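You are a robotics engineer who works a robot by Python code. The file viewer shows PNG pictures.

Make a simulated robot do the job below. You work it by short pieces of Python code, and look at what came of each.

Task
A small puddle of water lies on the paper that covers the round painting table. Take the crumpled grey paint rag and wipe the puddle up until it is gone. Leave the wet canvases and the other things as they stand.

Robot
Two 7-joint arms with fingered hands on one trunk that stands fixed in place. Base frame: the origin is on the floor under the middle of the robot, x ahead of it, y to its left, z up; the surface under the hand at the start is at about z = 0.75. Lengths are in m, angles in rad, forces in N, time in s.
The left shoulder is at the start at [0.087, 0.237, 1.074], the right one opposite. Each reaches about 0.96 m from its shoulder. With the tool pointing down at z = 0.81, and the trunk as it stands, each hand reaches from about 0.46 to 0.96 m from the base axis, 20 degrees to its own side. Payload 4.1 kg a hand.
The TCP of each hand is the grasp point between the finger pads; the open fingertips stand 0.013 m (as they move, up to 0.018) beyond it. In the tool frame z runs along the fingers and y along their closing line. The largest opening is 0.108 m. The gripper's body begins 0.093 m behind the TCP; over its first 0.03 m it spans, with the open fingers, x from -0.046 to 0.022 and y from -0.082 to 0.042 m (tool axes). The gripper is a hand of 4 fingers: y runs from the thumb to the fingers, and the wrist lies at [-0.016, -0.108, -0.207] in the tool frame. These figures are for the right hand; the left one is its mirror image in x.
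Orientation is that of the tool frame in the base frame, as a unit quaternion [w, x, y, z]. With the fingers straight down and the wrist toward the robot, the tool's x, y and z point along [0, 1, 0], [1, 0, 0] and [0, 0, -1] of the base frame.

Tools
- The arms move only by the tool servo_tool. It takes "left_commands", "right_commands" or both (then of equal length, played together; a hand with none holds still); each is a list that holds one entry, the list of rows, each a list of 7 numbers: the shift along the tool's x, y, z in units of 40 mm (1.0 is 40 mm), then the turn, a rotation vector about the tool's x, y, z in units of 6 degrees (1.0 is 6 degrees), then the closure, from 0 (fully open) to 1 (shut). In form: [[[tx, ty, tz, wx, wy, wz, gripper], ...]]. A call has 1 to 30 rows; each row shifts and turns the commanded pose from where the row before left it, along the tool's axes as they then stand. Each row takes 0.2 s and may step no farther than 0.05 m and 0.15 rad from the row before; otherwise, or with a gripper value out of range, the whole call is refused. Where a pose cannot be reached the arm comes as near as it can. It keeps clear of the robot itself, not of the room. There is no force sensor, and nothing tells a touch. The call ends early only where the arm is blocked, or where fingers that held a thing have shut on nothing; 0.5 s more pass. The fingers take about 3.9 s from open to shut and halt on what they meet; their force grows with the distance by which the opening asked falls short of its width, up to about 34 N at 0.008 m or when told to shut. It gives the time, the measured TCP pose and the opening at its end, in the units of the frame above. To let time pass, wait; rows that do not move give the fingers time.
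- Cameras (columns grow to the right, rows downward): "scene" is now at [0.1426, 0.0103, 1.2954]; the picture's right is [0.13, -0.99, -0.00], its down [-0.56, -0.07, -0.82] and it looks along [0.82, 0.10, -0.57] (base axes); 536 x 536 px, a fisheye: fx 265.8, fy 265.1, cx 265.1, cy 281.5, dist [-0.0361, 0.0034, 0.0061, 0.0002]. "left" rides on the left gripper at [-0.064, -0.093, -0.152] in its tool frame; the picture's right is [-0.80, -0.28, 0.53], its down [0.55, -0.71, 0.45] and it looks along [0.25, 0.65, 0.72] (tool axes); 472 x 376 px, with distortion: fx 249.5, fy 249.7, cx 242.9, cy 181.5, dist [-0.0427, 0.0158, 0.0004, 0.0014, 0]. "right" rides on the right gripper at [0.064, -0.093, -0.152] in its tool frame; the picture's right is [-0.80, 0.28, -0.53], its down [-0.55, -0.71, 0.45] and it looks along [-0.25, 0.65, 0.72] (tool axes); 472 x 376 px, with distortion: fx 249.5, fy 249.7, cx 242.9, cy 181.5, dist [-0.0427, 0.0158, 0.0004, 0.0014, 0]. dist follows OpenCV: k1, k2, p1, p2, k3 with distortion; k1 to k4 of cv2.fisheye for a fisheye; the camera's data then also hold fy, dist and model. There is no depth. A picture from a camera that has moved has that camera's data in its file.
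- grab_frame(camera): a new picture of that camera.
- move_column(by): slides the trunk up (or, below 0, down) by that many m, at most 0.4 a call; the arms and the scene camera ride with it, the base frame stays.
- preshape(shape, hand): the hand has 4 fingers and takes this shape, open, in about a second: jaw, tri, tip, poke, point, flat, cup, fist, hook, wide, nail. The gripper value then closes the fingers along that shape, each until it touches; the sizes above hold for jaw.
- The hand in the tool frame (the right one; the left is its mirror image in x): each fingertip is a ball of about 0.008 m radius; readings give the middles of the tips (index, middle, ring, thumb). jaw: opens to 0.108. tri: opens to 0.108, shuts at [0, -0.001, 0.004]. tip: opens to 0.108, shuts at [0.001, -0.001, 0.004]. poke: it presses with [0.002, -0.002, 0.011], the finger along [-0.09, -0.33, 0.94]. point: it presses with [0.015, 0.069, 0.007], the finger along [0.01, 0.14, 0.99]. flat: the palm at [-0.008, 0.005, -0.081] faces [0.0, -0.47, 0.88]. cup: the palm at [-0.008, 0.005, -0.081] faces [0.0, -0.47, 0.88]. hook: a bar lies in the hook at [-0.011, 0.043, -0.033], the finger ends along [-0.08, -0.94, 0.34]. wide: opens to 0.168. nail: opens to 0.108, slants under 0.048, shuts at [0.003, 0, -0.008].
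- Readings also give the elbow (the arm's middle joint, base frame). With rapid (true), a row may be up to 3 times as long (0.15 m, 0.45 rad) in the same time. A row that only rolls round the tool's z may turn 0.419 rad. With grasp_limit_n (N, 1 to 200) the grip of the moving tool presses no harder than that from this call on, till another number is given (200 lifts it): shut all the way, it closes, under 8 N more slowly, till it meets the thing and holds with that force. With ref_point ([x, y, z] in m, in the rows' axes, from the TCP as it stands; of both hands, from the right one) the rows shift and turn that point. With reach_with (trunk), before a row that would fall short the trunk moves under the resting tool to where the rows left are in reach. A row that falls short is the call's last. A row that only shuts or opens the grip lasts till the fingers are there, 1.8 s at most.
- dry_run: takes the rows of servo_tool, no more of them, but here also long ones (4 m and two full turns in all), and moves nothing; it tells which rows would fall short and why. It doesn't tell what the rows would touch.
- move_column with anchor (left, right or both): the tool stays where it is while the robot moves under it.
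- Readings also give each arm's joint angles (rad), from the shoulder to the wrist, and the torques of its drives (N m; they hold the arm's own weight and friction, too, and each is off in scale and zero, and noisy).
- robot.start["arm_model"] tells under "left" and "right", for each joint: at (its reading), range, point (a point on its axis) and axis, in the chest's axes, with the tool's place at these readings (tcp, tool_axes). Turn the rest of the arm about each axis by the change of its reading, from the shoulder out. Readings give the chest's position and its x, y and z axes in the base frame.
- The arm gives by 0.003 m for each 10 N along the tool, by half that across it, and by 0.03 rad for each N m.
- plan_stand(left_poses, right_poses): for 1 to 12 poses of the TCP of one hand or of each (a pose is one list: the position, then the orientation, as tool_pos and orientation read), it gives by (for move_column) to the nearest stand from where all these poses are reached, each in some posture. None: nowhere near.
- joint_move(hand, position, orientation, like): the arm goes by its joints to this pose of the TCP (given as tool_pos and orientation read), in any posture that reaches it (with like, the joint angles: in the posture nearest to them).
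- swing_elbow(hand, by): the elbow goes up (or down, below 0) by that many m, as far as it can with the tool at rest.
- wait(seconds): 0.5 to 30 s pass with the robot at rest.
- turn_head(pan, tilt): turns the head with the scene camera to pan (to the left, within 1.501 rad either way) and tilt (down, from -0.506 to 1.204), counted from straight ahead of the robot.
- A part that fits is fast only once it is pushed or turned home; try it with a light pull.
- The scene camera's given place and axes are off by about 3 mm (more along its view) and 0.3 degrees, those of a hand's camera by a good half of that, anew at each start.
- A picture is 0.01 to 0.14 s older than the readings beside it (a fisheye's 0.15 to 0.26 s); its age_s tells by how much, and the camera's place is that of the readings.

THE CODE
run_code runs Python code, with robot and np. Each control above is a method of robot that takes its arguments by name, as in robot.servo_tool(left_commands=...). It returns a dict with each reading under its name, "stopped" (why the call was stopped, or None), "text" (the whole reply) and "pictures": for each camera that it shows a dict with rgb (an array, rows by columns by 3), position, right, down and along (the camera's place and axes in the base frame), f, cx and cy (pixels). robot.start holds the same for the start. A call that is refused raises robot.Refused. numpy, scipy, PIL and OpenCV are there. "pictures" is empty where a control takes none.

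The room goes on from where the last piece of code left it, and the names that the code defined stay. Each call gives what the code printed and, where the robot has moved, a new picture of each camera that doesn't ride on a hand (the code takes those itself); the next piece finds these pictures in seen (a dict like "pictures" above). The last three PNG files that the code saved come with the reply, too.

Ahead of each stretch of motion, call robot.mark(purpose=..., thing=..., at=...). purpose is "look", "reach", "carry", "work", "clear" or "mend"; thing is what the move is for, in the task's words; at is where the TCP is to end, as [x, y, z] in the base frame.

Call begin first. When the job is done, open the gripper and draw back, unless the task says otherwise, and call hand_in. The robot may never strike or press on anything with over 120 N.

Request:
begin()

```text
The code runs in /workdir/runs/start0.
time_s: 0.0
left_tool_pos: [0.5937, 0.1965, 0.9349]
left_orientation: [0.0, 0.707, 0.707, -0.001]
left_finger_gap: 0.1074
left_shape: jaw
left_fingertips: [[-0.0084, 0.0616, 0.0044], [0.0095, 0.0618, 0.004], [0.0281, 0.0616, -0.0004], [0.0062, -0.0604, 0.002]]
left_joint angles: [0.867, 0.785, -0.506, 2.29, 0.794, -1.95, 1.103]
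left_joint torques: [25.97, 6.42, 5.4, 2.28, -1.66, 0.37, 0.12]
left_elbow: [0.3689, 0.4527, 0.9329]
right_tool_pos: [0.5886, -0.3275, 0.9317]
right_orientation: [0.0, 0.707, 0.707, 0.0]
right_finger_gap: 0.1079
right_shape: jaw
right_fingertips: [[0.0094, 0.061, 0.0035], [-0.0102, 0.0615, 0.0044], [-0.0274, 0.0619, -0.0001], [-0.0078, -0.0608, 0.002]]
right_joint angles: [0.749, 1.304, -0.518, 2.286, 1.038, -1.478, 1.044]
right_joint torques: [15.09, 12.59, 9.34, -0.49, -1.45, 0.41, 0.05]
right_elbow: [0.2534, -0.5827, 1.0296]
trunk travel left (down, up): [-0.574, 0.366]
chest position: [0.0039, -0.0013, 1.0666]
chest axes: [[1.0, -0.0002, -0.0038], [0.0002, 1.0, 0.0006], [0.0038, -0.0006, 1.0]]
head pan, tilt: [0.126, 0.6]
at 0 s; pictures: scene
```

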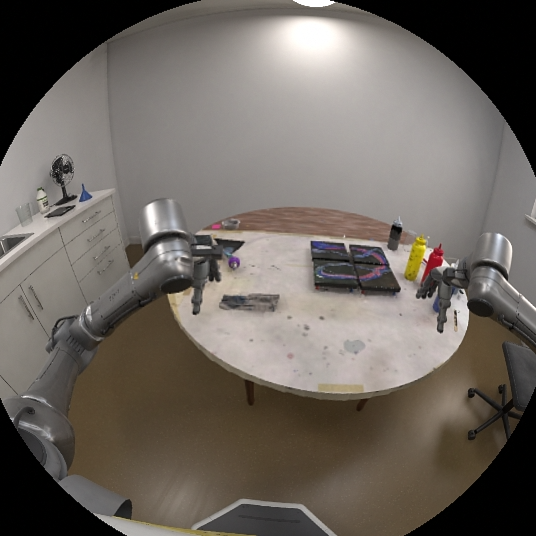

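```python
from PIL import Image
import cv2
print(robot.start.keys())
P={}
for c in ['scene','left','right']:
    r=robot.grab_frame(camera=c)
    P[c]=r['pictures'][c]
    print({k:v for k,v in P[c].items() if k!='rgb'})
Image.fromarray(P['scene']['rgb']).crop((160,190,480,410)).resize((1280,880),Image.LANCZOS).save('s.png')
for c in ['left','right']:
    Image.fromarray(P[c]['rgb']).resize((944,752),Image.LANCZOS).save(c+'.png')
print(robot.start['arm_model'])
```

```text
dict_keys(['stopped', 'text', 'time_s', 'left_tool_pos', 'left_orientation', 'left_finger_gap', 'left_shape', 'left_fingertips', 'left_joint angles', 'left_joint torques', 'left_elbow', 'right_tool_pos', 'right_orientation', 'right_finger_gap', 'right_shape', 'right_fingertips', 'right_joint angles', 'right_joint torques', 'right_elbow', 'trunk travel left (down, up)', 'chest position', 'chest axes', 'head pan, tilt', 'pictures', 'arm_model'])
{'position': array([0.1426, 0.0103, 1.2954]), 'right': array([ 0.1258, -0.9921, -0.0011]), 'down': array([-0.5638, -0.0706, -0.8229]), 'along': array([ 0.8163,  0.1041, -0.5682]), 'f': 265.8, 'cx': 265.1, 'cy': 281.5, 'fy': 265.1, 'dist': array([-0.0361,  0.0034,  0.0061,  0.0002]), 'model': 'fisheye', 'age_s': 0.244}
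{'position': array([0.5038, 0.1327, 1.0872]), 'right': array([-0.2824, -0.7971, -0.5338]), 'down': array([-0.7065,  0.5493, -0.4463]), 'along': array([ 0.649 ,  0.251 , -0.7182]), 'f': 249.5, 'cx': 242.9, 'cy': 181.5, 'fy': 249.7, 'dist': array([-0.0427,  0.0158,  0.0004,  0.0014,  0.    ]), 'model': 'radial', 'age_s': 0.026}
{'position': array([ 0.4951, -0.2638,  1.0838]), 'right': array([ 0.2853, -0.7981,  0.5307]), 'down': array([-0.7059, -0.5495, -0.4469]), 'along': array([ 0.6483, -0.2471, -0.7202]), 'f': 249.5, 'cx': 242.9, 'cy': 181.5, 'fy': 249.7, 'dist': array([-0.0427,  0.0158,  0.0004,  0.0014,  0.    ]), 'model': 'radial', 'age_s': 0.04}
{'left': {'at': [0.86743, 0.78505, -0.50597, 2.28935, 0.795, -1.95006, 1.10235], 'range': [[-1.15192, 2.96706], [-0.40143, 2.56563], [-2.56563, 2.56563], [0.03491, 2.51327], [-2.86234, 2.86234], [-2.00713, 2.00713], [-3.00197, 3.00197]], 'point': [[0.066, 0.1663, 0.0005], [0.0825, 0.2376, 0.0078], [0.1602, 0.3082, -0.0389], [0.3647, 0.455, -0.1361], [0.4076, 0.3704, -0.0799], [0.4783, 0.2139, 0.0786], [0.5117, 0.2139, 0.0349]], 'axis': [[0.0011, -0.9555, -0.2949], [0.644, -0.2249, 0.7312], [-0.6763, -0.6142, 0.4066], [0.0007, -0.5526, -0.8335], [-0.1093, 0.8284, -0.5494], [-0.7091, -0.4523, -0.541], [-0.6067, 0.0002, 0.795]], 'slides': [False, False, False, False, False, False, False], 'tcp': [0.5878, 0.1976, -0.1276], 'tool_axes': [[-0.0005, 1.0, -0.0007], [1.0, 0.0005, 0.0061], [0.0061, -0.0007, -1.0]]}, 'right': {'at': [0.74944, 1.30428, -0.51906, 2.2869, 1.03777, -1.47847, 1.04336], 'range': [[-1.15192, 2.96706], [-0.40143, 2.56563], [-2.56563, 2.56563], [0.03491, 2.51327], [-2.86234, 2.86234], [-2.00713, 2.00713], [-3.00197, 3.00197]], 'point': [[0.066, -0.165, 0.0007], [0.0807, -0.2369, 0.0063], [0.1228, -0.3428, -0.0079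], [0.2499, -0.5793, -0.035], [0.3256, -0.5033, -0.0095], [0.4722, -0.3427, 0.0763], [0.5056, -0.3428, 0.0326]], 'axis': [[-0.0011, -0.9552, 0.2961], [-0.7296, -0.2017, -0.6535], [0.3661, -0.9223, -0.124], [-0.1397, -0.1862, 0.9725], [0.4536, 0.861, 0.2301], [0.6871, -0.5023, 0.525], [0.6069, -0.0004, -0.7947]], 'slides': [False, False, False, False, False, False, False], 'tcp': [0.5818, -0.3267, -0.1299], 'tool_axes': [[-0.0008, 1.0, -0.0011], [1.0, 0.0008, 0.0064], [0.0064, -0.0011, -1.0]]}}
at 0 s; pictures: s.png, left.png, right.png
```

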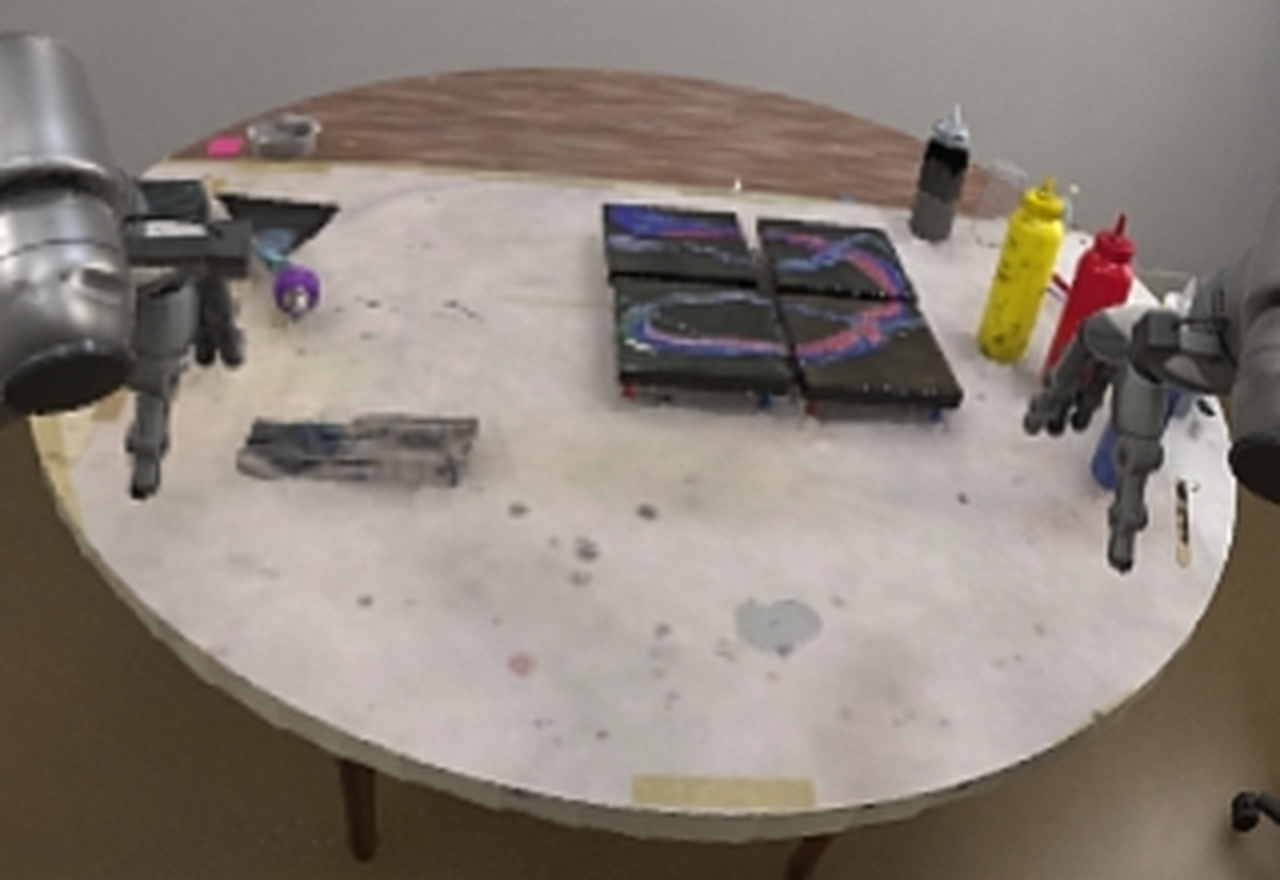

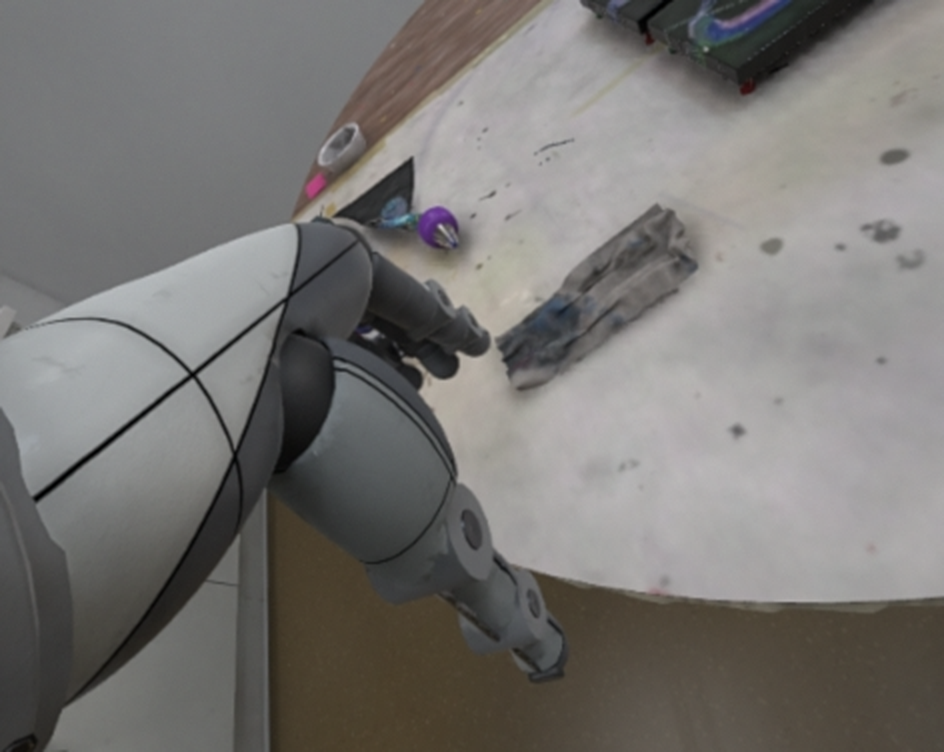

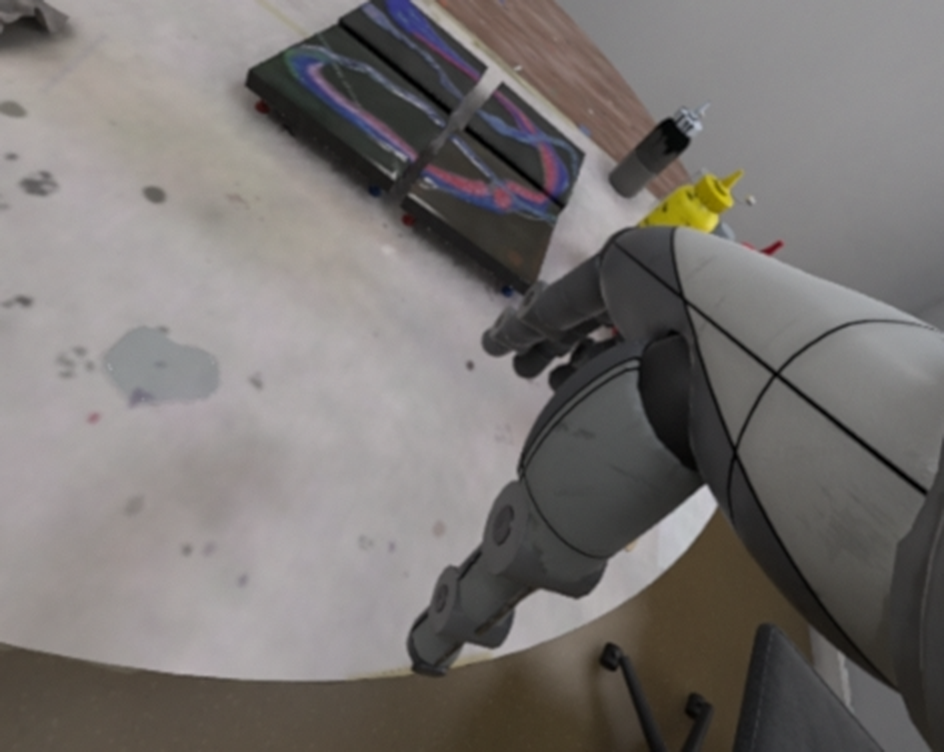

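```python
from scipy.spatial.transform import Rotation as Rot
def KM(p): return np.array([[p['f'],0,p['cx']],[0,p.get('fy',p['f']),p['cy']],[0,0,1.]])
def RM(p): return np.array([p['right'],p['down'],p['along']],float)
def ray(p,u,v):
    pt=np.array([[[u,v]]],float)
    if p['model']=='fisheye': n=cv2.fisheye.undistortPoints(pt,KM(p),np.array(p['dist'],float))[0,0]
    else: n=cv2.undistortPoints(pt,KM(p),np.array(p['dist'],float))[0,0]
    d=RM(p).T@np.array([n[0],n[1],1.]); return np.array(p['position'],float),d/np.linalg.norm(d)
def proj(p,X):
    X=np.atleast_2d(X).astype(float); c=(X-p['position'])@RM(p).T
    if p['model']=='fisheye': uv,_=cv2.fisheye.projectPoints(c[None],np.zeros(3),np.zeros(3),KM(p),np.array(p['dist'],float))
    else:
        k1,k2,p1,p2,k3=p['dist']; x=c[:,0]/c[:,2];y=c[:,1]/c[:,2];r2=x*x+y*y
        s=1+k1*r2+k2*r2**2+k3*r2**3
        uv=np.stack([p['f']*(x*s+2*p1*x*y+p2*(r2+2*x*x))+p['cx'],p['fy']*(y*s+p1*(r2+2*y*y)+2*p2*x*y)+p['cy']],1)
        uv[c[:,2]<=0]=-1000
    return uv.reshape(-1,2)
def onz(p,u,v,z):
    o,d=ray(p,u,v); return o+d*(z-o[2])/d[2]
def tri(obs):
    A=np.zeros((3,3));b=np.zeros(3);R=[ray(*o) for o in obs]
    for o,d in R:
        M=np.eye(3)-np.outer(d,d);A+=M;b+=M@o
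    X=np.linalg.solve(A,b)
    return X,[round(float(np.linalg.norm(np.cross(X-o,d))),4) for o,d in R]
def top(p,z,x0,x1,y0,y1,res=0.0005,grid=0.05):
    xs=np.arange(x1,x0,-res);ys=np.arange(y1,y0,-res)
    Y,X=np.meshgrid(ys,xs)
    uv=proj(p,np.stack([X.ravel(),Y.ravel(),np.full(X.size,z)],1)).astype(np.float32)
    im=cv2.remap(p['rgb'],uv[:,0].reshape(X.shape),uv[:,1].reshape(X.shape),cv2.INTER_CUBIC)
    if grid:
        for gx in np.arange(np.ceil(x0/grid)*grid,x1,grid):
            r=int((x1-gx)/res); cv2.putText(im,'%.2f'%gx,(2,r-2),0,0.4,(255,0,0),1)
            for gy in np.arange(np.ceil(y0/grid)*grid,y1,grid):
                c=int((y1-gy)/res); cv2.drawMarker(im,(c,r),(255,0,0),cv2.MARKER_CROSS,7,1); cv2.putText(im,'%.2f'%gy,(c,12),0,0.4,(255,0,0),1)
    return im
S=lambda u,v:(P['scene'],160+(u+.5)/4-.5,190+(v+.5)/4-.5)
L=lambda u,v:(P['left'],(u+.5)/2-.5,(v+.5)/2-.5)
Rr=lambda u,v:(P['right'],(u+.5)/2-.5,(v+.5)/2-.5)
print(tri([S(646,512),L(894,157),Rr(154,194)]))
print(tri([S(517,510),L(771,246),Rr(11,108)]))
print(tri([S(586,549),L(882,231),Rr(39,184)]))
print(tri([S(365,601),L(737,431)]))
print(tri([S(962,498),Rr(470,366)]))
print(tri([S(772,677),Rr(94,418)]))
for c in P: Image.fromarray(top(P[c],0.75,0.42,0.92,-0.3,0.32,0.0006)).save('t_'+c+'.png')
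```

```text
(array([ 0.74717891, -0.08737036,  0.75317498]), [0.0031, 0.0015, 0.0027])
(array([0.74043528, 0.01129996, 0.75307344]), [0.003, 0.0021, 0.0021])
(array([ 0.70174673, -0.04148793,  0.75347507]), [0.0033, 0.0016, 0.0027])
(array([0.63101699, 0.1101301 , 0.75843858]), [0.0021, 0.0021])
(array([ 0.78160397, -0.36188751,  0.75434263]), [0.0034, 0.0034])
(array([ 0.59136732, -0.16898297,  0.74969141]), [0.0019, 0.0019])
at 0 s; pictures: t_scene.png, t_left.png, t_right.png
```

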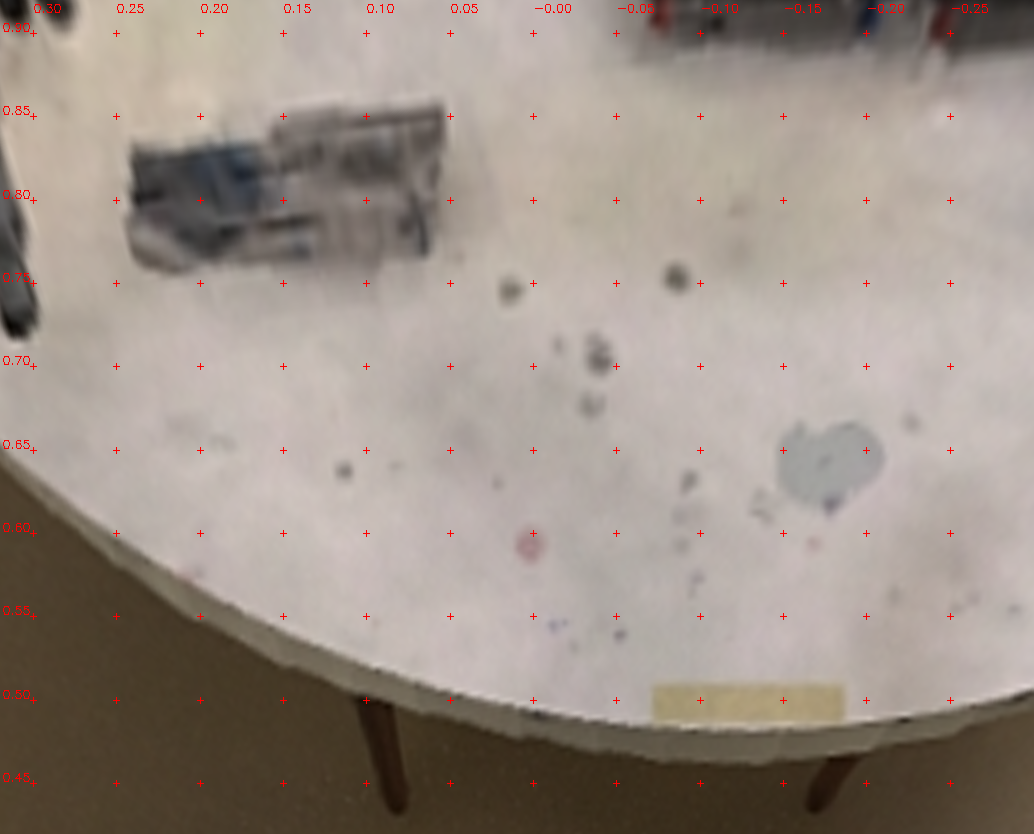

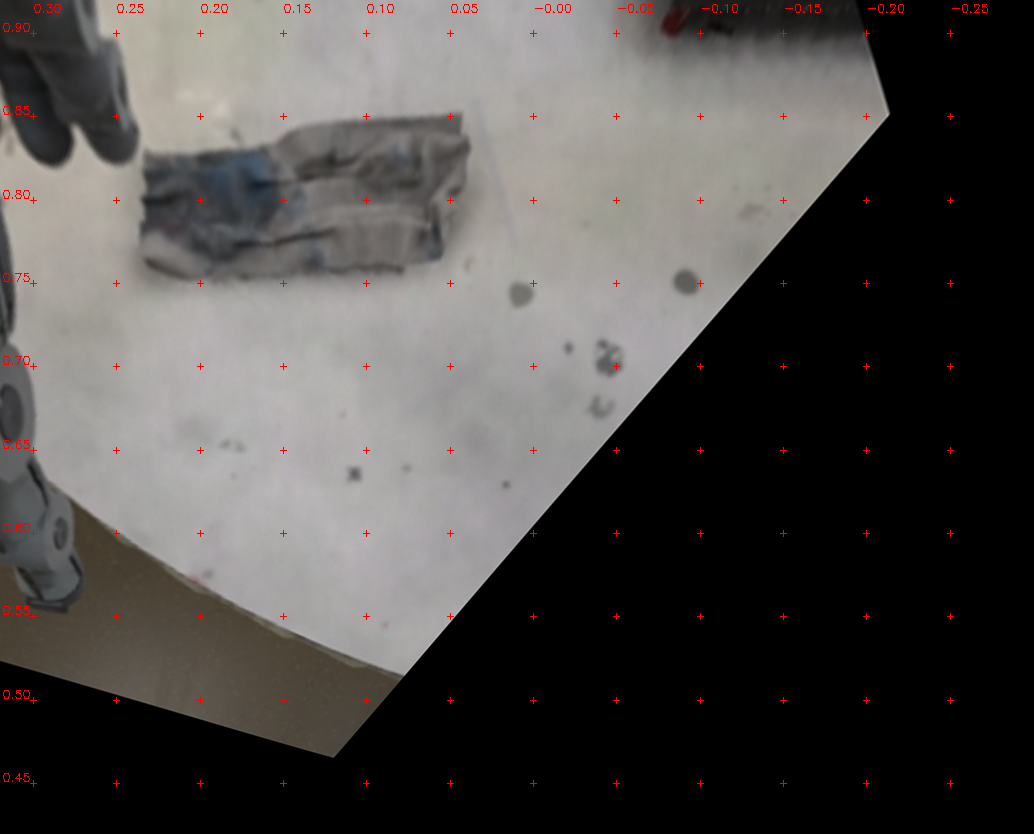

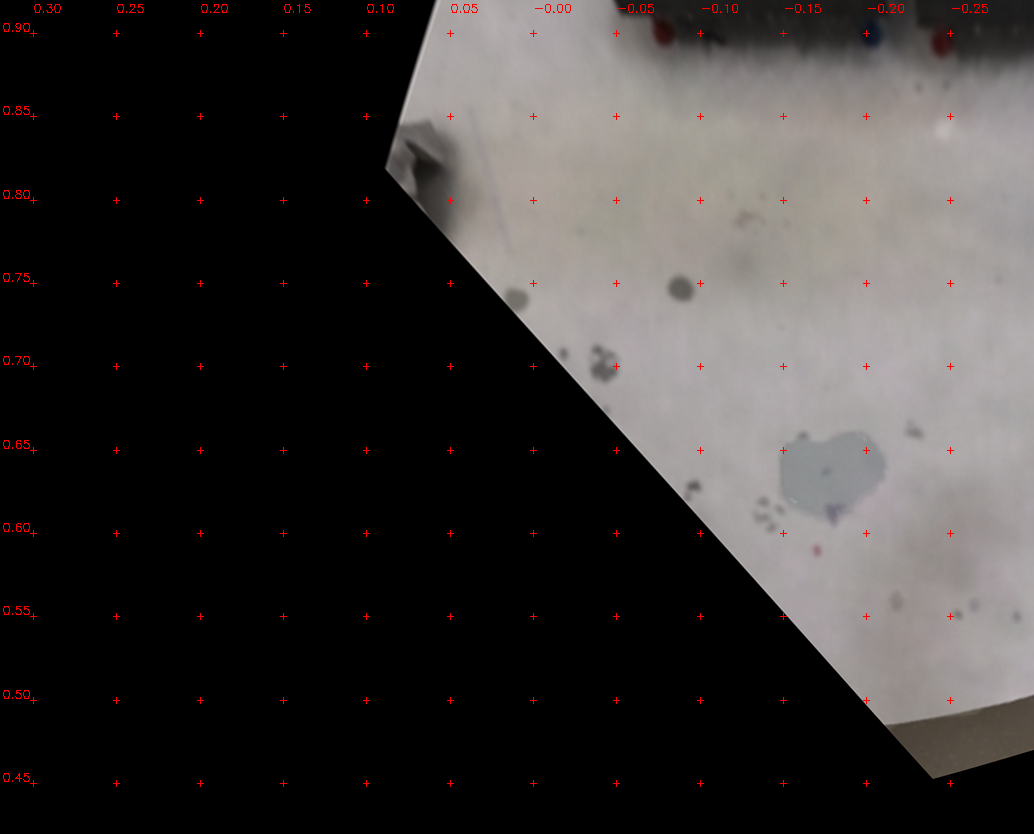

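```python
def zoom(p,box,k,name,g=1.0):
    im=p['rgb'].astype(float); im=np.clip(im*g,0,255).astype(np.uint8)
    Image.fromarray(im).crop(box).resize(((box[2]-box[0])*k,(box[3]-box[1])*k),Image.BICUBIC).save(name)
def avg(c,n=6):
    ps=[robot.grab_frame(camera=c)['pictures'][c] for i in range(n)]
    p=dict(ps[-1]); p['rgb']=np.mean([q['rgb'] for q in ps],0).astype(np.uint8); return p
A0={c:avg(c) for c in P}
zoom(A0['left'],(235,90,365,205),8,'a.png',1.4)
zoom(A0['scene'],(210,280,290,325),14,'b.png',1.2)
zoom(A0['right'],(0,0,60,45),14,'c.png',1.4)
```

```text
at 0 s; pictures: a.png, b.png, c.png
```

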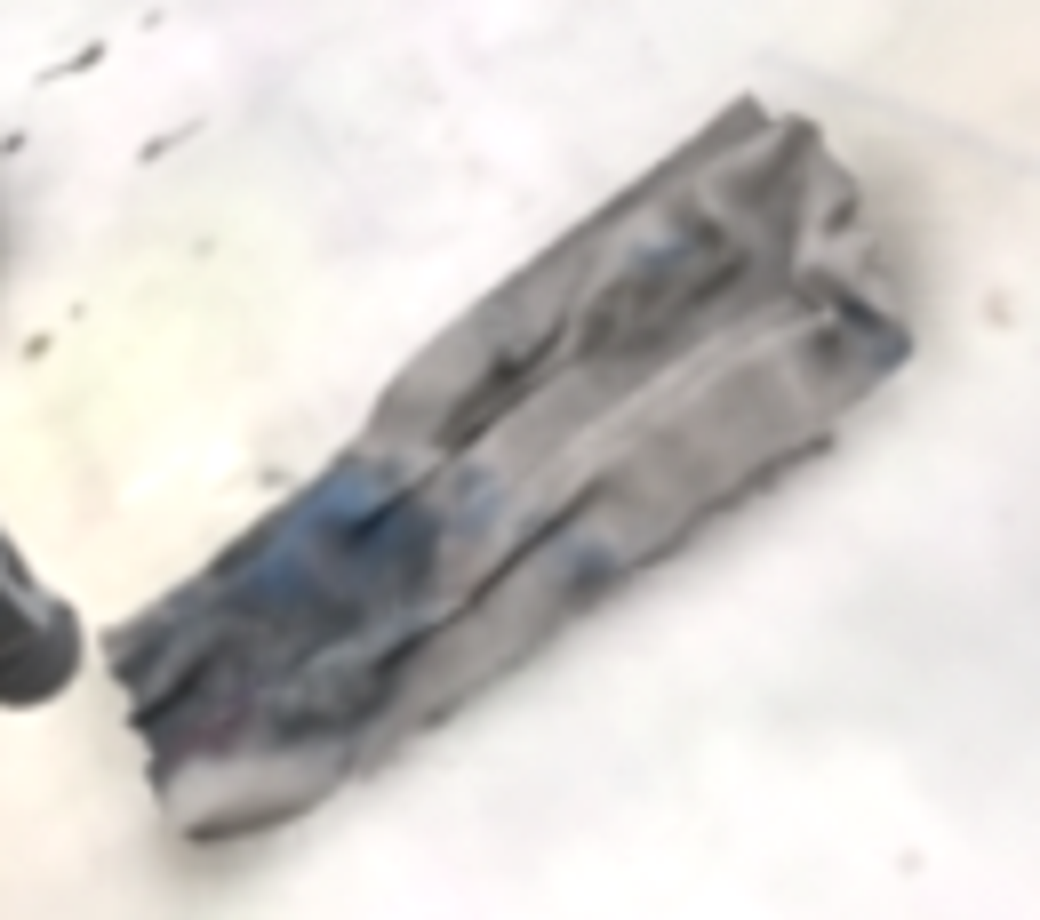

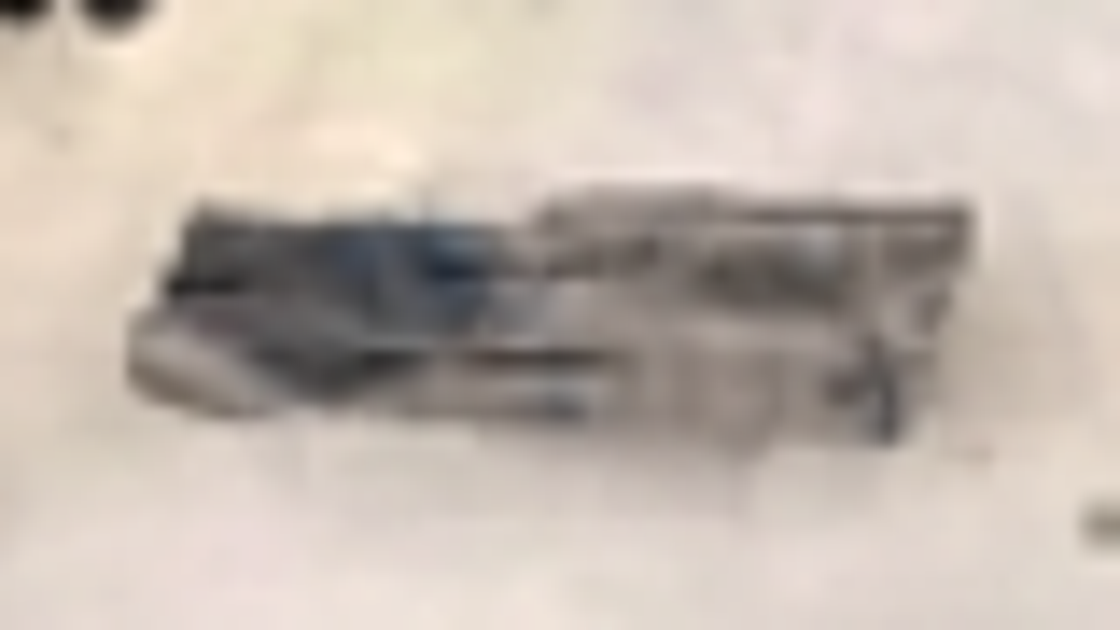

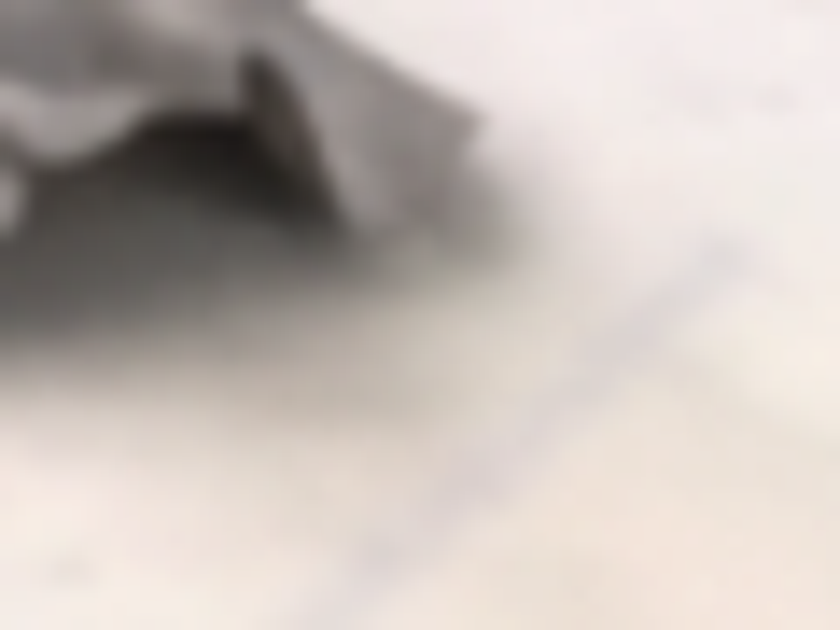

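```python
La=lambda u,v:(A0['left'],235+(u+.5)/8-.5,90+(v+.5)/8-.5)
Sa=lambda u,v:(A0['scene'],210+(u+.5)/14-.5,280+(v+.5)/14-.5)
Ra=lambda u,v:(A0['right'],(u+.5)/14-.5,(v+.5)/14-.5)
print('far right',tri([La(750,92),Sa(972,203),Ra(487,118)]))
print('near right',tri([La(905,355),Sa(897,438)]))
print('far left',tri([La(100,635),Sa(195,205)]))
print('blue',tri([La(365,525),Sa(455,268)]))
def q2R(q): return Rot.from_quat([q[1],q[2],q[3],q[0]])
def R2q(R): q=R.as_quat(); return [q[3],q[0],q[1],q[2]]
Rdown=Rot.from_matrix(np.array([[0,1,0],[1,0,0],[0,0,-1.]]).T)
def Ryaw(d,pitch=0): return Rot.from_euler('z',d,degrees=True)*Rot.from_euler('y',pitch,degrees=True)*Rdown
def rows_for(p,R,poses):
    rows=[];p=np.array(p,float)
    for (q,Q,g) in poses:
        q=np.array(q,float)
        t=R.inv().apply(q-p)/0.04; w=(R.inv()*Q).as_rotvec()/np.radians(6)
        rows.append([*map(float,t),*map(float,w),float(g)]); p,R=q,Q
    return rows
st=robot.start
p0=np.array(st['left_tool_pos']);R0=q2R(st['left_orientation'])
poses=[([0.78,0.145,0.85],Ryaw(5),0),([0.792,0.143,0.773],Ryaw(5),0),([0.78,0.13,0.83],Ryaw(5),0),([0.66,-0.1,0.80],Ryaw(-30),0),([0.636,-0.177,0.772],Ryaw(-35),0),([0.60,-0.22,0.772],Ryaw(-35),0),([0.69,-0.22,0.772],Ryaw(-35),0),([0.58,-0.14,0.772],Ryaw(-35),0)]
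r=robot.dry_run(left_commands=[rows_for(p0,R0,poses)]);print(r['text'])
```

```text
far right (array([0.83423898, 0.04942009, 0.76607858]), [0.0024, 0.0037, 0.0024])
near right (array([0.75251361, 0.06151116, 0.76524721]), [0.0009, 0.0009])
far left (array([0.80602285, 0.22929359, 0.77241578]), [0.0031, 0.0031])
blue (array([0.78265544, 0.16399651, 0.77869709]), [0.0013, 0.0013])
every row is in reach
left fingertips at the last pose, as now bent (base frame): [[0.625, -0.182, 0.768], [0.637, -0.167, 0.768], [0.647, -0.152, 0.772], [0.534, -0.099, 0.77]]
at 0 s; pictures: scene
```

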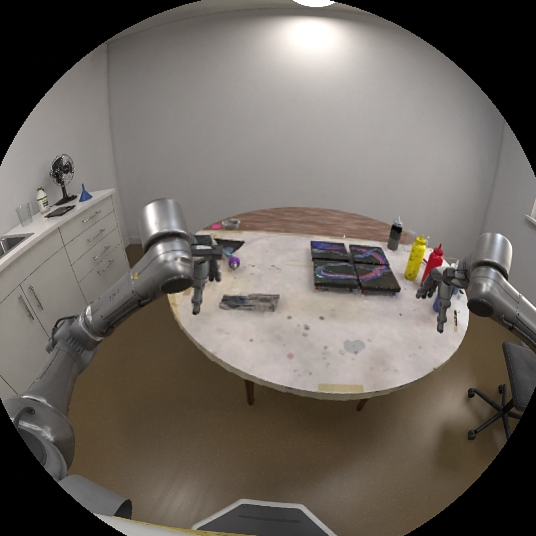

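```python
from scipy.spatial.transform import Slerp
from scipy.interpolate import CubicSpline
cur={'p':p0.copy(),'R':R0,'g':0.0}
def show(r):
    print('t',r['time_s'],'stopped',r['stopped']);
    for k in ['left_tool_pos','left_orientation','left_finger_gap','left_fingertips','left_joint angles','left_joint torques','left_elbow','chest position']: print(' ',k,r.get(k))
def play(poses,**kw):
    r=robot.servo_tool(left_commands=[rows_for(cur['p'],cur['R'],poses)],**kw)
    cur['p'],cur['R'],cur['g']=np.array(poses[-1][0],float),poses[-1][1],poses[-1][2]
    show(r); print('  aim',cur['p'].round(4)); return r
def bez(ctrl,Rend,n,g=None,ease=True):
    C=[cur['p']]+[np.array(c,float) for c in ctrl]
    def B(t):
        c=C
        while len(c)>1: c=[(1-t)*a+t*b for a,b in zip(c,c[1:])]
        return c[0]
    ts=np.linspace(0,1,200);pts=np.array([B(t) for t in ts]);s=np.r_[0,np.cumsum(np.linalg.norm(np.diff(pts,axis=0),axis=1))];s/=s[-1]
    sl=Slerp([0,1],Rot.concatenate([cur['R'],Rend]));out=[]
    g=cur['g'] if g is None else g
    for i in range(1,n+1):
        u=i/n
        if ease: u=0.35*u+0.65*(3*u*u-2*u**3)
        u=min(u,1.0)
        out.append((B(np.interp(u,s,ts)),sl(u),cur['g']+(g-cur['g'])*i/n))
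    return out
robot.mark(purpose='reach',thing='crumpled grey paint rag',at=[0.785,0.142,0.773])
r=play(bez([[0.75,0.15,0.925],[0.778,0.143,0.84]],Ryaw(5),9))
A1={c:avg(c) for c in ['left','scene']}
zoom(A1['left'],(0,0,472,376),2,'a.png',1.2)
Image.fromarray(top(A1['left'],0.765,0.68,0.9,-0.02,0.28,0.0003)).save('b.png')
```

```text
t 2.9 stopped None
  left_tool_pos [0.7769, 0.1439, 0.8405]
  left_orientation [-0.002, 0.677, 0.736, 0.002]
  left_finger_gap 0.1076
  left_fingertips [[-0.0084, 0.0616, 0.0044], [0.0095, 0.0618, 0.004], [0.0281, 0.0616, -0.0004], [0.0062, -0.0604, 0.002]]
  left_joint angles [1.07, 0.613, -0.859, 1.573, 0.639, -1.485, 1.051]
  left_joint torques [34.38, 6.7, 5.81, 4.46, -1.75, 0.3, 0.19]
  left_elbow [0.4239, 0.3725, 0.9524]
  chest position [0.0046, -0.0013, 1.066]
  aim [0.778 0.143 0.84 ]
at 3 s; pictures: scene, a.png, b.png
```

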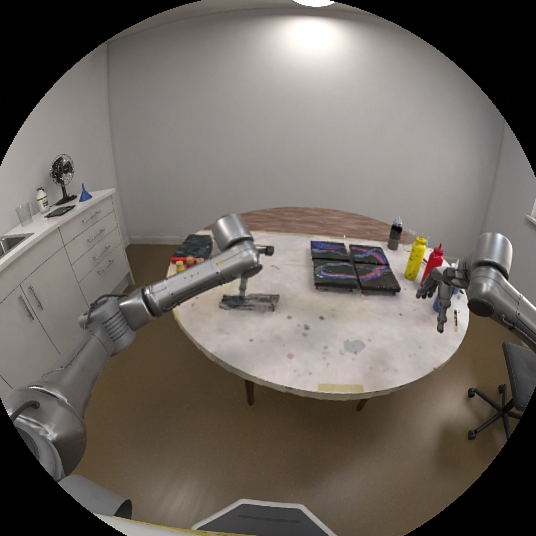

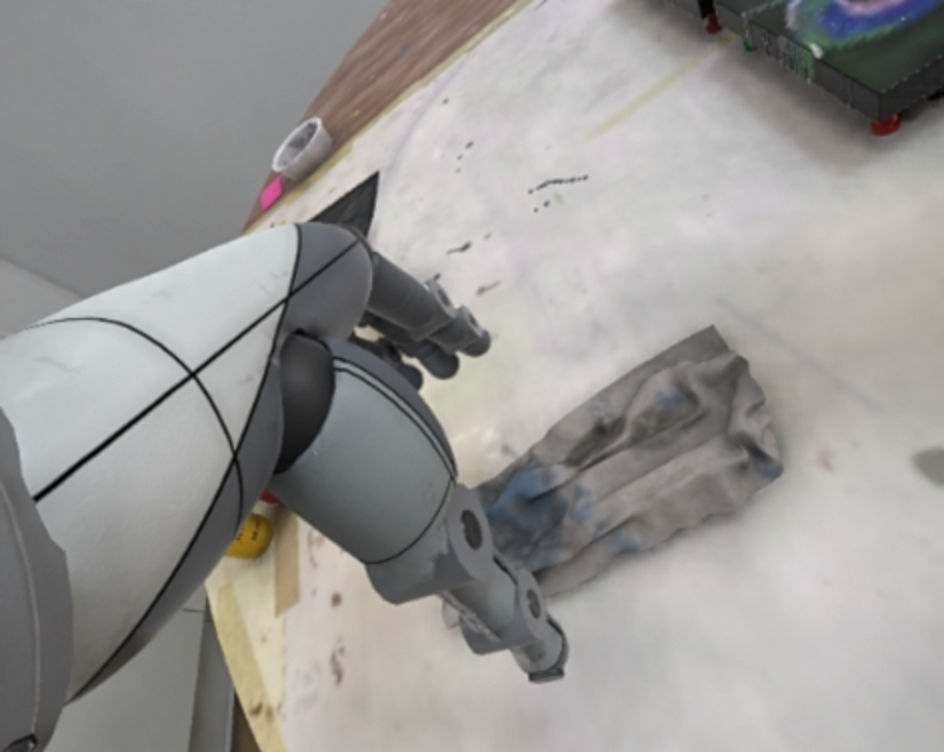

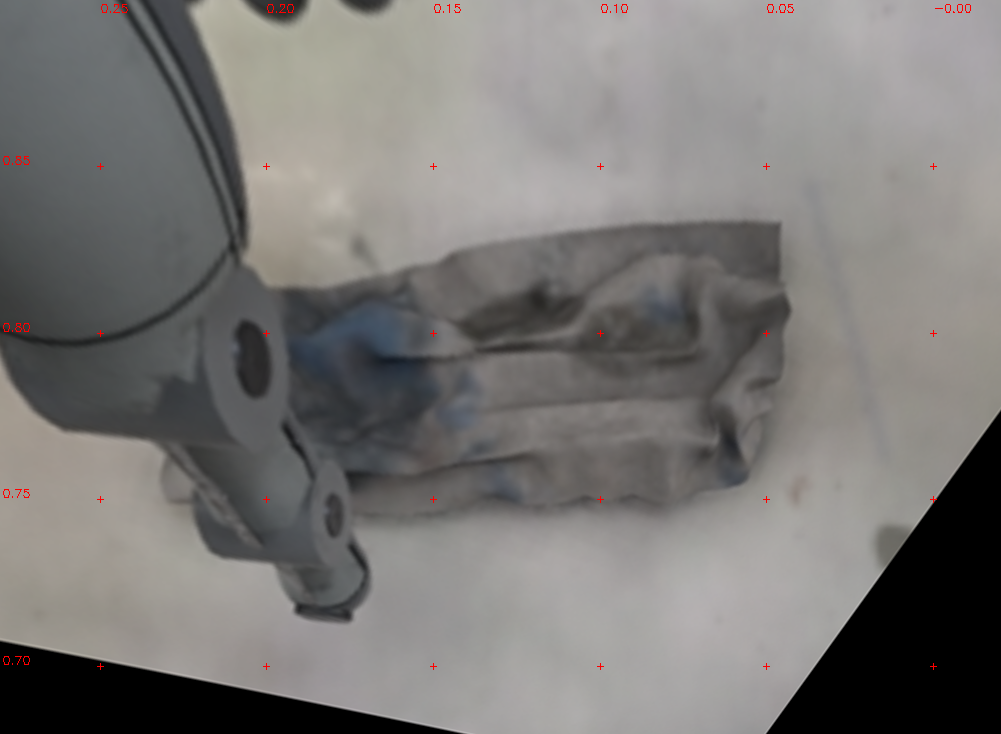

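```python
def gray(p,z,b,res=0.0005):
    g=cv2.cvtColor(top(p,z,*b,res=res,grid=0),cv2.COLOR_RGB2GRAY).astype(np.float32)
    return cv2.GaussianBlur(g,(0,0),2)-cv2.GaussianBlur(g,(0,0),12)
def height(pa,pb,x,y,h=0.015,zs=np.arange(0.74,0.795,0.001)):
    best=[]
    for z in zs:
        b=(x-h,x+h,y-h,y+h);a=gray(pa,z,b);c=gray(pb,z,b)
        best.append(np.corrcoef(a.ravel(),c.ravel())[0,1])
    i=int(np.argmax(best));return round(zs[i],3),round(best[i],2)
for u,v in [(826,459),(487,289),(462,246),(560,185),(930,465),(780,340)]:
    X=onz(A1['left'],u/2,v/2,0.752);print('table',X.round(3),height(A0['left'],A1['left'],X[0],X[1],0.012 if u>800 else 0.025))
for y in [0.17,0.15,0.13,0.11,0.09,0.07]:
    print(y,[height(A0['left'],A1['left'],x,y,0.01) for x in [0.75,0.765,0.78,0.795,0.81,0.825]])
print('LR',height(A0['left'],A0['right'],0.725,-0.06,0.04))
```

```text
table [0.757 0.039 0.752] (np.float64(0.759), np.float64(0.83))
table [0.96  0.157 0.752] (np.float64(0.763), np.float64(0.35))
table [1.021 0.166 0.752] (np.float64(0.77), np.float64(0.55))
table [1.014 0.075 0.752] (np.float64(0.767), np.float64(0.75))
table [0.74  0.01  0.752] (np.float64(0.765), np.float64(0.19))
table [0.815 0.024 0.752] (np.float64(0.766), np.float64(0.68))
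0.17 [(np.float64(0.758), np.float64(0.67)), (np.float64(0.74), np.float64(0.64)), (np.float64(0.771), np.float64(0.6)), (np.float64(0.773), np.float64(0.79)), (np.float64(0.767), np.float64(0.88)), (np.float64(0.762), np.float64(0.78))]
0.15 [(np.float64(0.761), np.float64(0.85)), (np.float64(0.777), np.float64(0.57)), (np.float64(0.765), np.float64(0.6)), (np.float64(0.752), np.float64(0.58)), (np.float64(0.764), np.float64(0.77)), (np.float64(0.775), np.float64(0.94))]
0.13 [(np.float64(0.761), np.float64(0.93)), (np.float64(0.78), np.float64(0.84)), (np.float64(0.774), np.float64(0.7)), (np.float64(0.777), np.float64(0.69)), (np.float64(0.77), np.float64(0.9)), (np.float64(0.773), np.float64(0.94))]
0.11 [(np.float64(0.761), np.float64(0.93)), (np.float64(0.778), np.float64(0.89)), (np.float64(0.777), np.float64(0.78)), (np.float64(0.749), np.float64(0.54)), (np.float64(0.763), np.float64(0.55)), (np.float64(0.77), np.float64(0.96))]
0.09 [(np.float64(0.761), np.float64(0.94)), (np.float64(0.78), np.float64(0.67)), (np.float64(0.775), np.float64(0.79)), (np.float64(0.779), np.float64(0.76)), (np.float64(0.774), np.float64(0.83)), (np.float64(0.769), np.float64(0.92))]
0.07 [(np.float64(0.763), np.float64(0.92)), (np.float64(0.77), np.float64(0.7)), (np.float64(0.773), np.float64(0.68)), (np.float64(0.774), np.float64(0.73)), (np.float64(0.772), np.float64(0.78)), (np.float64(0.769), np.float64(0.94))]
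LR (np.float64(0.753), np.float64(0.23))
at 3 s; pictures: none, as the robot has not moved
```

```python
robot.mark(purpose='reach',thing='crumpled grey paint rag',at=[0.785,0.139,0.772])
ps=bez([[0.785,0.139,0.82],[0.785,0.139,0.772]],Ryaw(5),5)
ps+= [(ps[-1][0],ps[-1][1],1.0)]*2
r=play(ps,grasp_limit_n=25)
A2={c:avg(c) for c in ['left','scene','right']}
zoom(A2['left'],(0,0,472,376),2,'a.png',1.2)
zoom(A2['scene'],(190,240,310,330),9,'b.png',1.2)
```

```text
t 9.4 stopped None
  left_tool_pos [0.7825, 0.1391, 0.7723]
  left_orientation [-0.003, 0.677, 0.736, 0.002]
  left_finger_gap 0.0
  left_fingertips [[-0.0095, -0.0004, 0.0026], [0.0063, 0.0027, 0.0061], [0.0267, -0.0002, -0.0002], [-0.0015, -0.0067, 0.0039]]
  left_joint angles [0.997, 0.56, -0.902, 1.485, 0.553, -1.374, 1.056]
  left_joint torques [34.92, 5.45, 6.47, 4.76, -1.85, 0.3, 0.18]
  left_elbow [0.4152, 0.3615, 0.9154]
  chest position [0.0046, -0.0014, 1.066]
  aim [0.785 0.139 0.772]
at 10 s; pictures: scene, a.png, b.png
```

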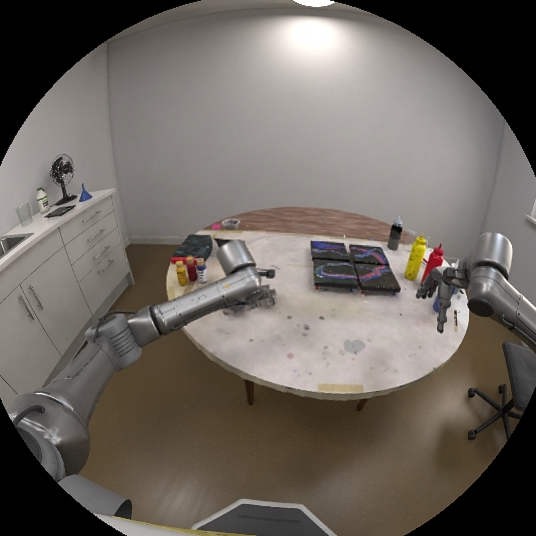

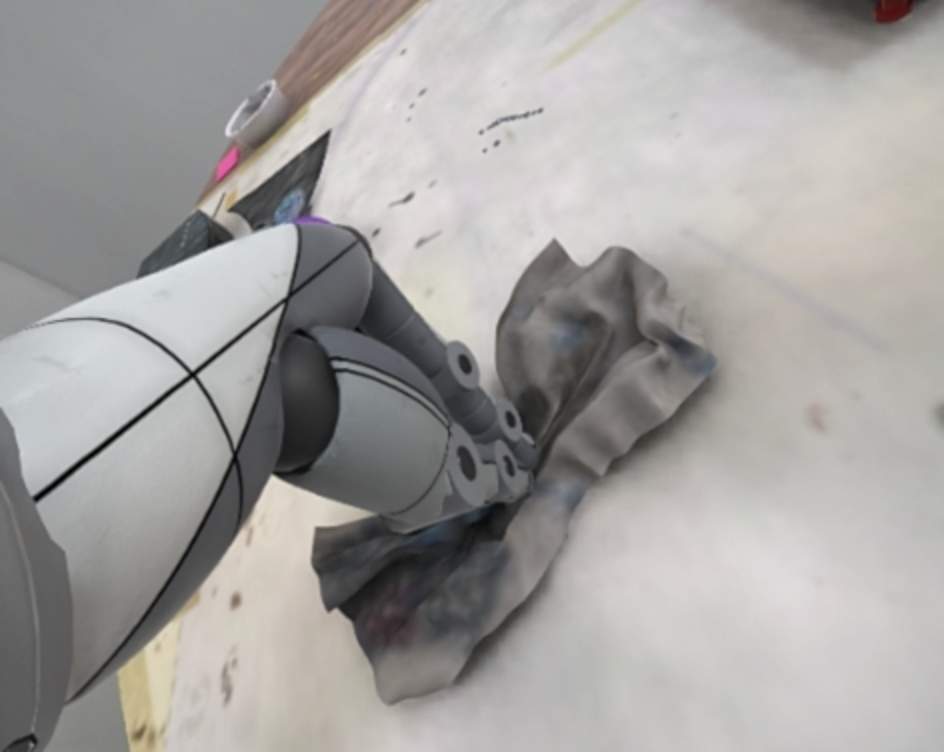

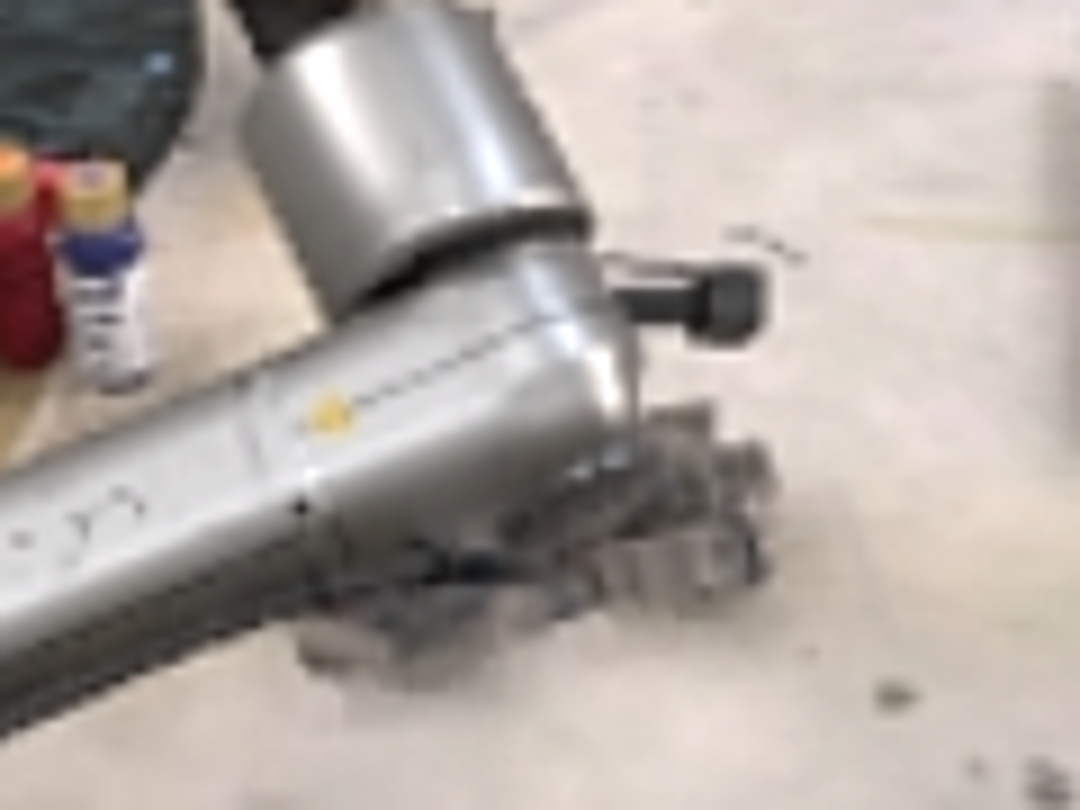

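```python
robot.mark(purpose='carry',thing='crumpled grey paint rag',at=[0.74,0.05,0.85])
r=play(bez([[0.785,0.139,0.85],[0.74,0.05,0.85]],Ryaw(-8),7))
A3={c:avg(c) for c in ['left','scene','right']}
zoom(A3['left'],(0,0,472,376),2,'a.png',1.2)
zoom(A3['scene'],(220,220,380,360),7,'b.png',1.2)
zoom(A3['right'],(0,0,472,376),2,'c.png',1.2)
```

```text
t 12.2 stopped None
  left_tool_pos [0.7416, 0.0504, 0.8486]
  left_orientation [-0.001, 0.752, 0.659, 0.001]
  left_finger_gap 0.0
  left_fingertips [[-0.009, -0.0002, 0.0045], [0.0063, 0.0027, 0.0061], [0.0267, -0.0002, -0.0002], [-0.0008, -0.0061, 0.0048]]
  left_joint angles [1.1, 0.524, -0.89, 1.656, 0.658, -1.494, 0.995]
  left_joint torques [33.98, 4.46, 6.75, 4.51, -1.92, 0.22, 0.11]
  left_elbow [0.4364, 0.3382, 0.9505]
  chest position [0.0046, -0.0016, 1.0655]
  aim [0.74 0.05 0.85]
at 12 s; pictures: scene, a.png, b.png, c.png
```

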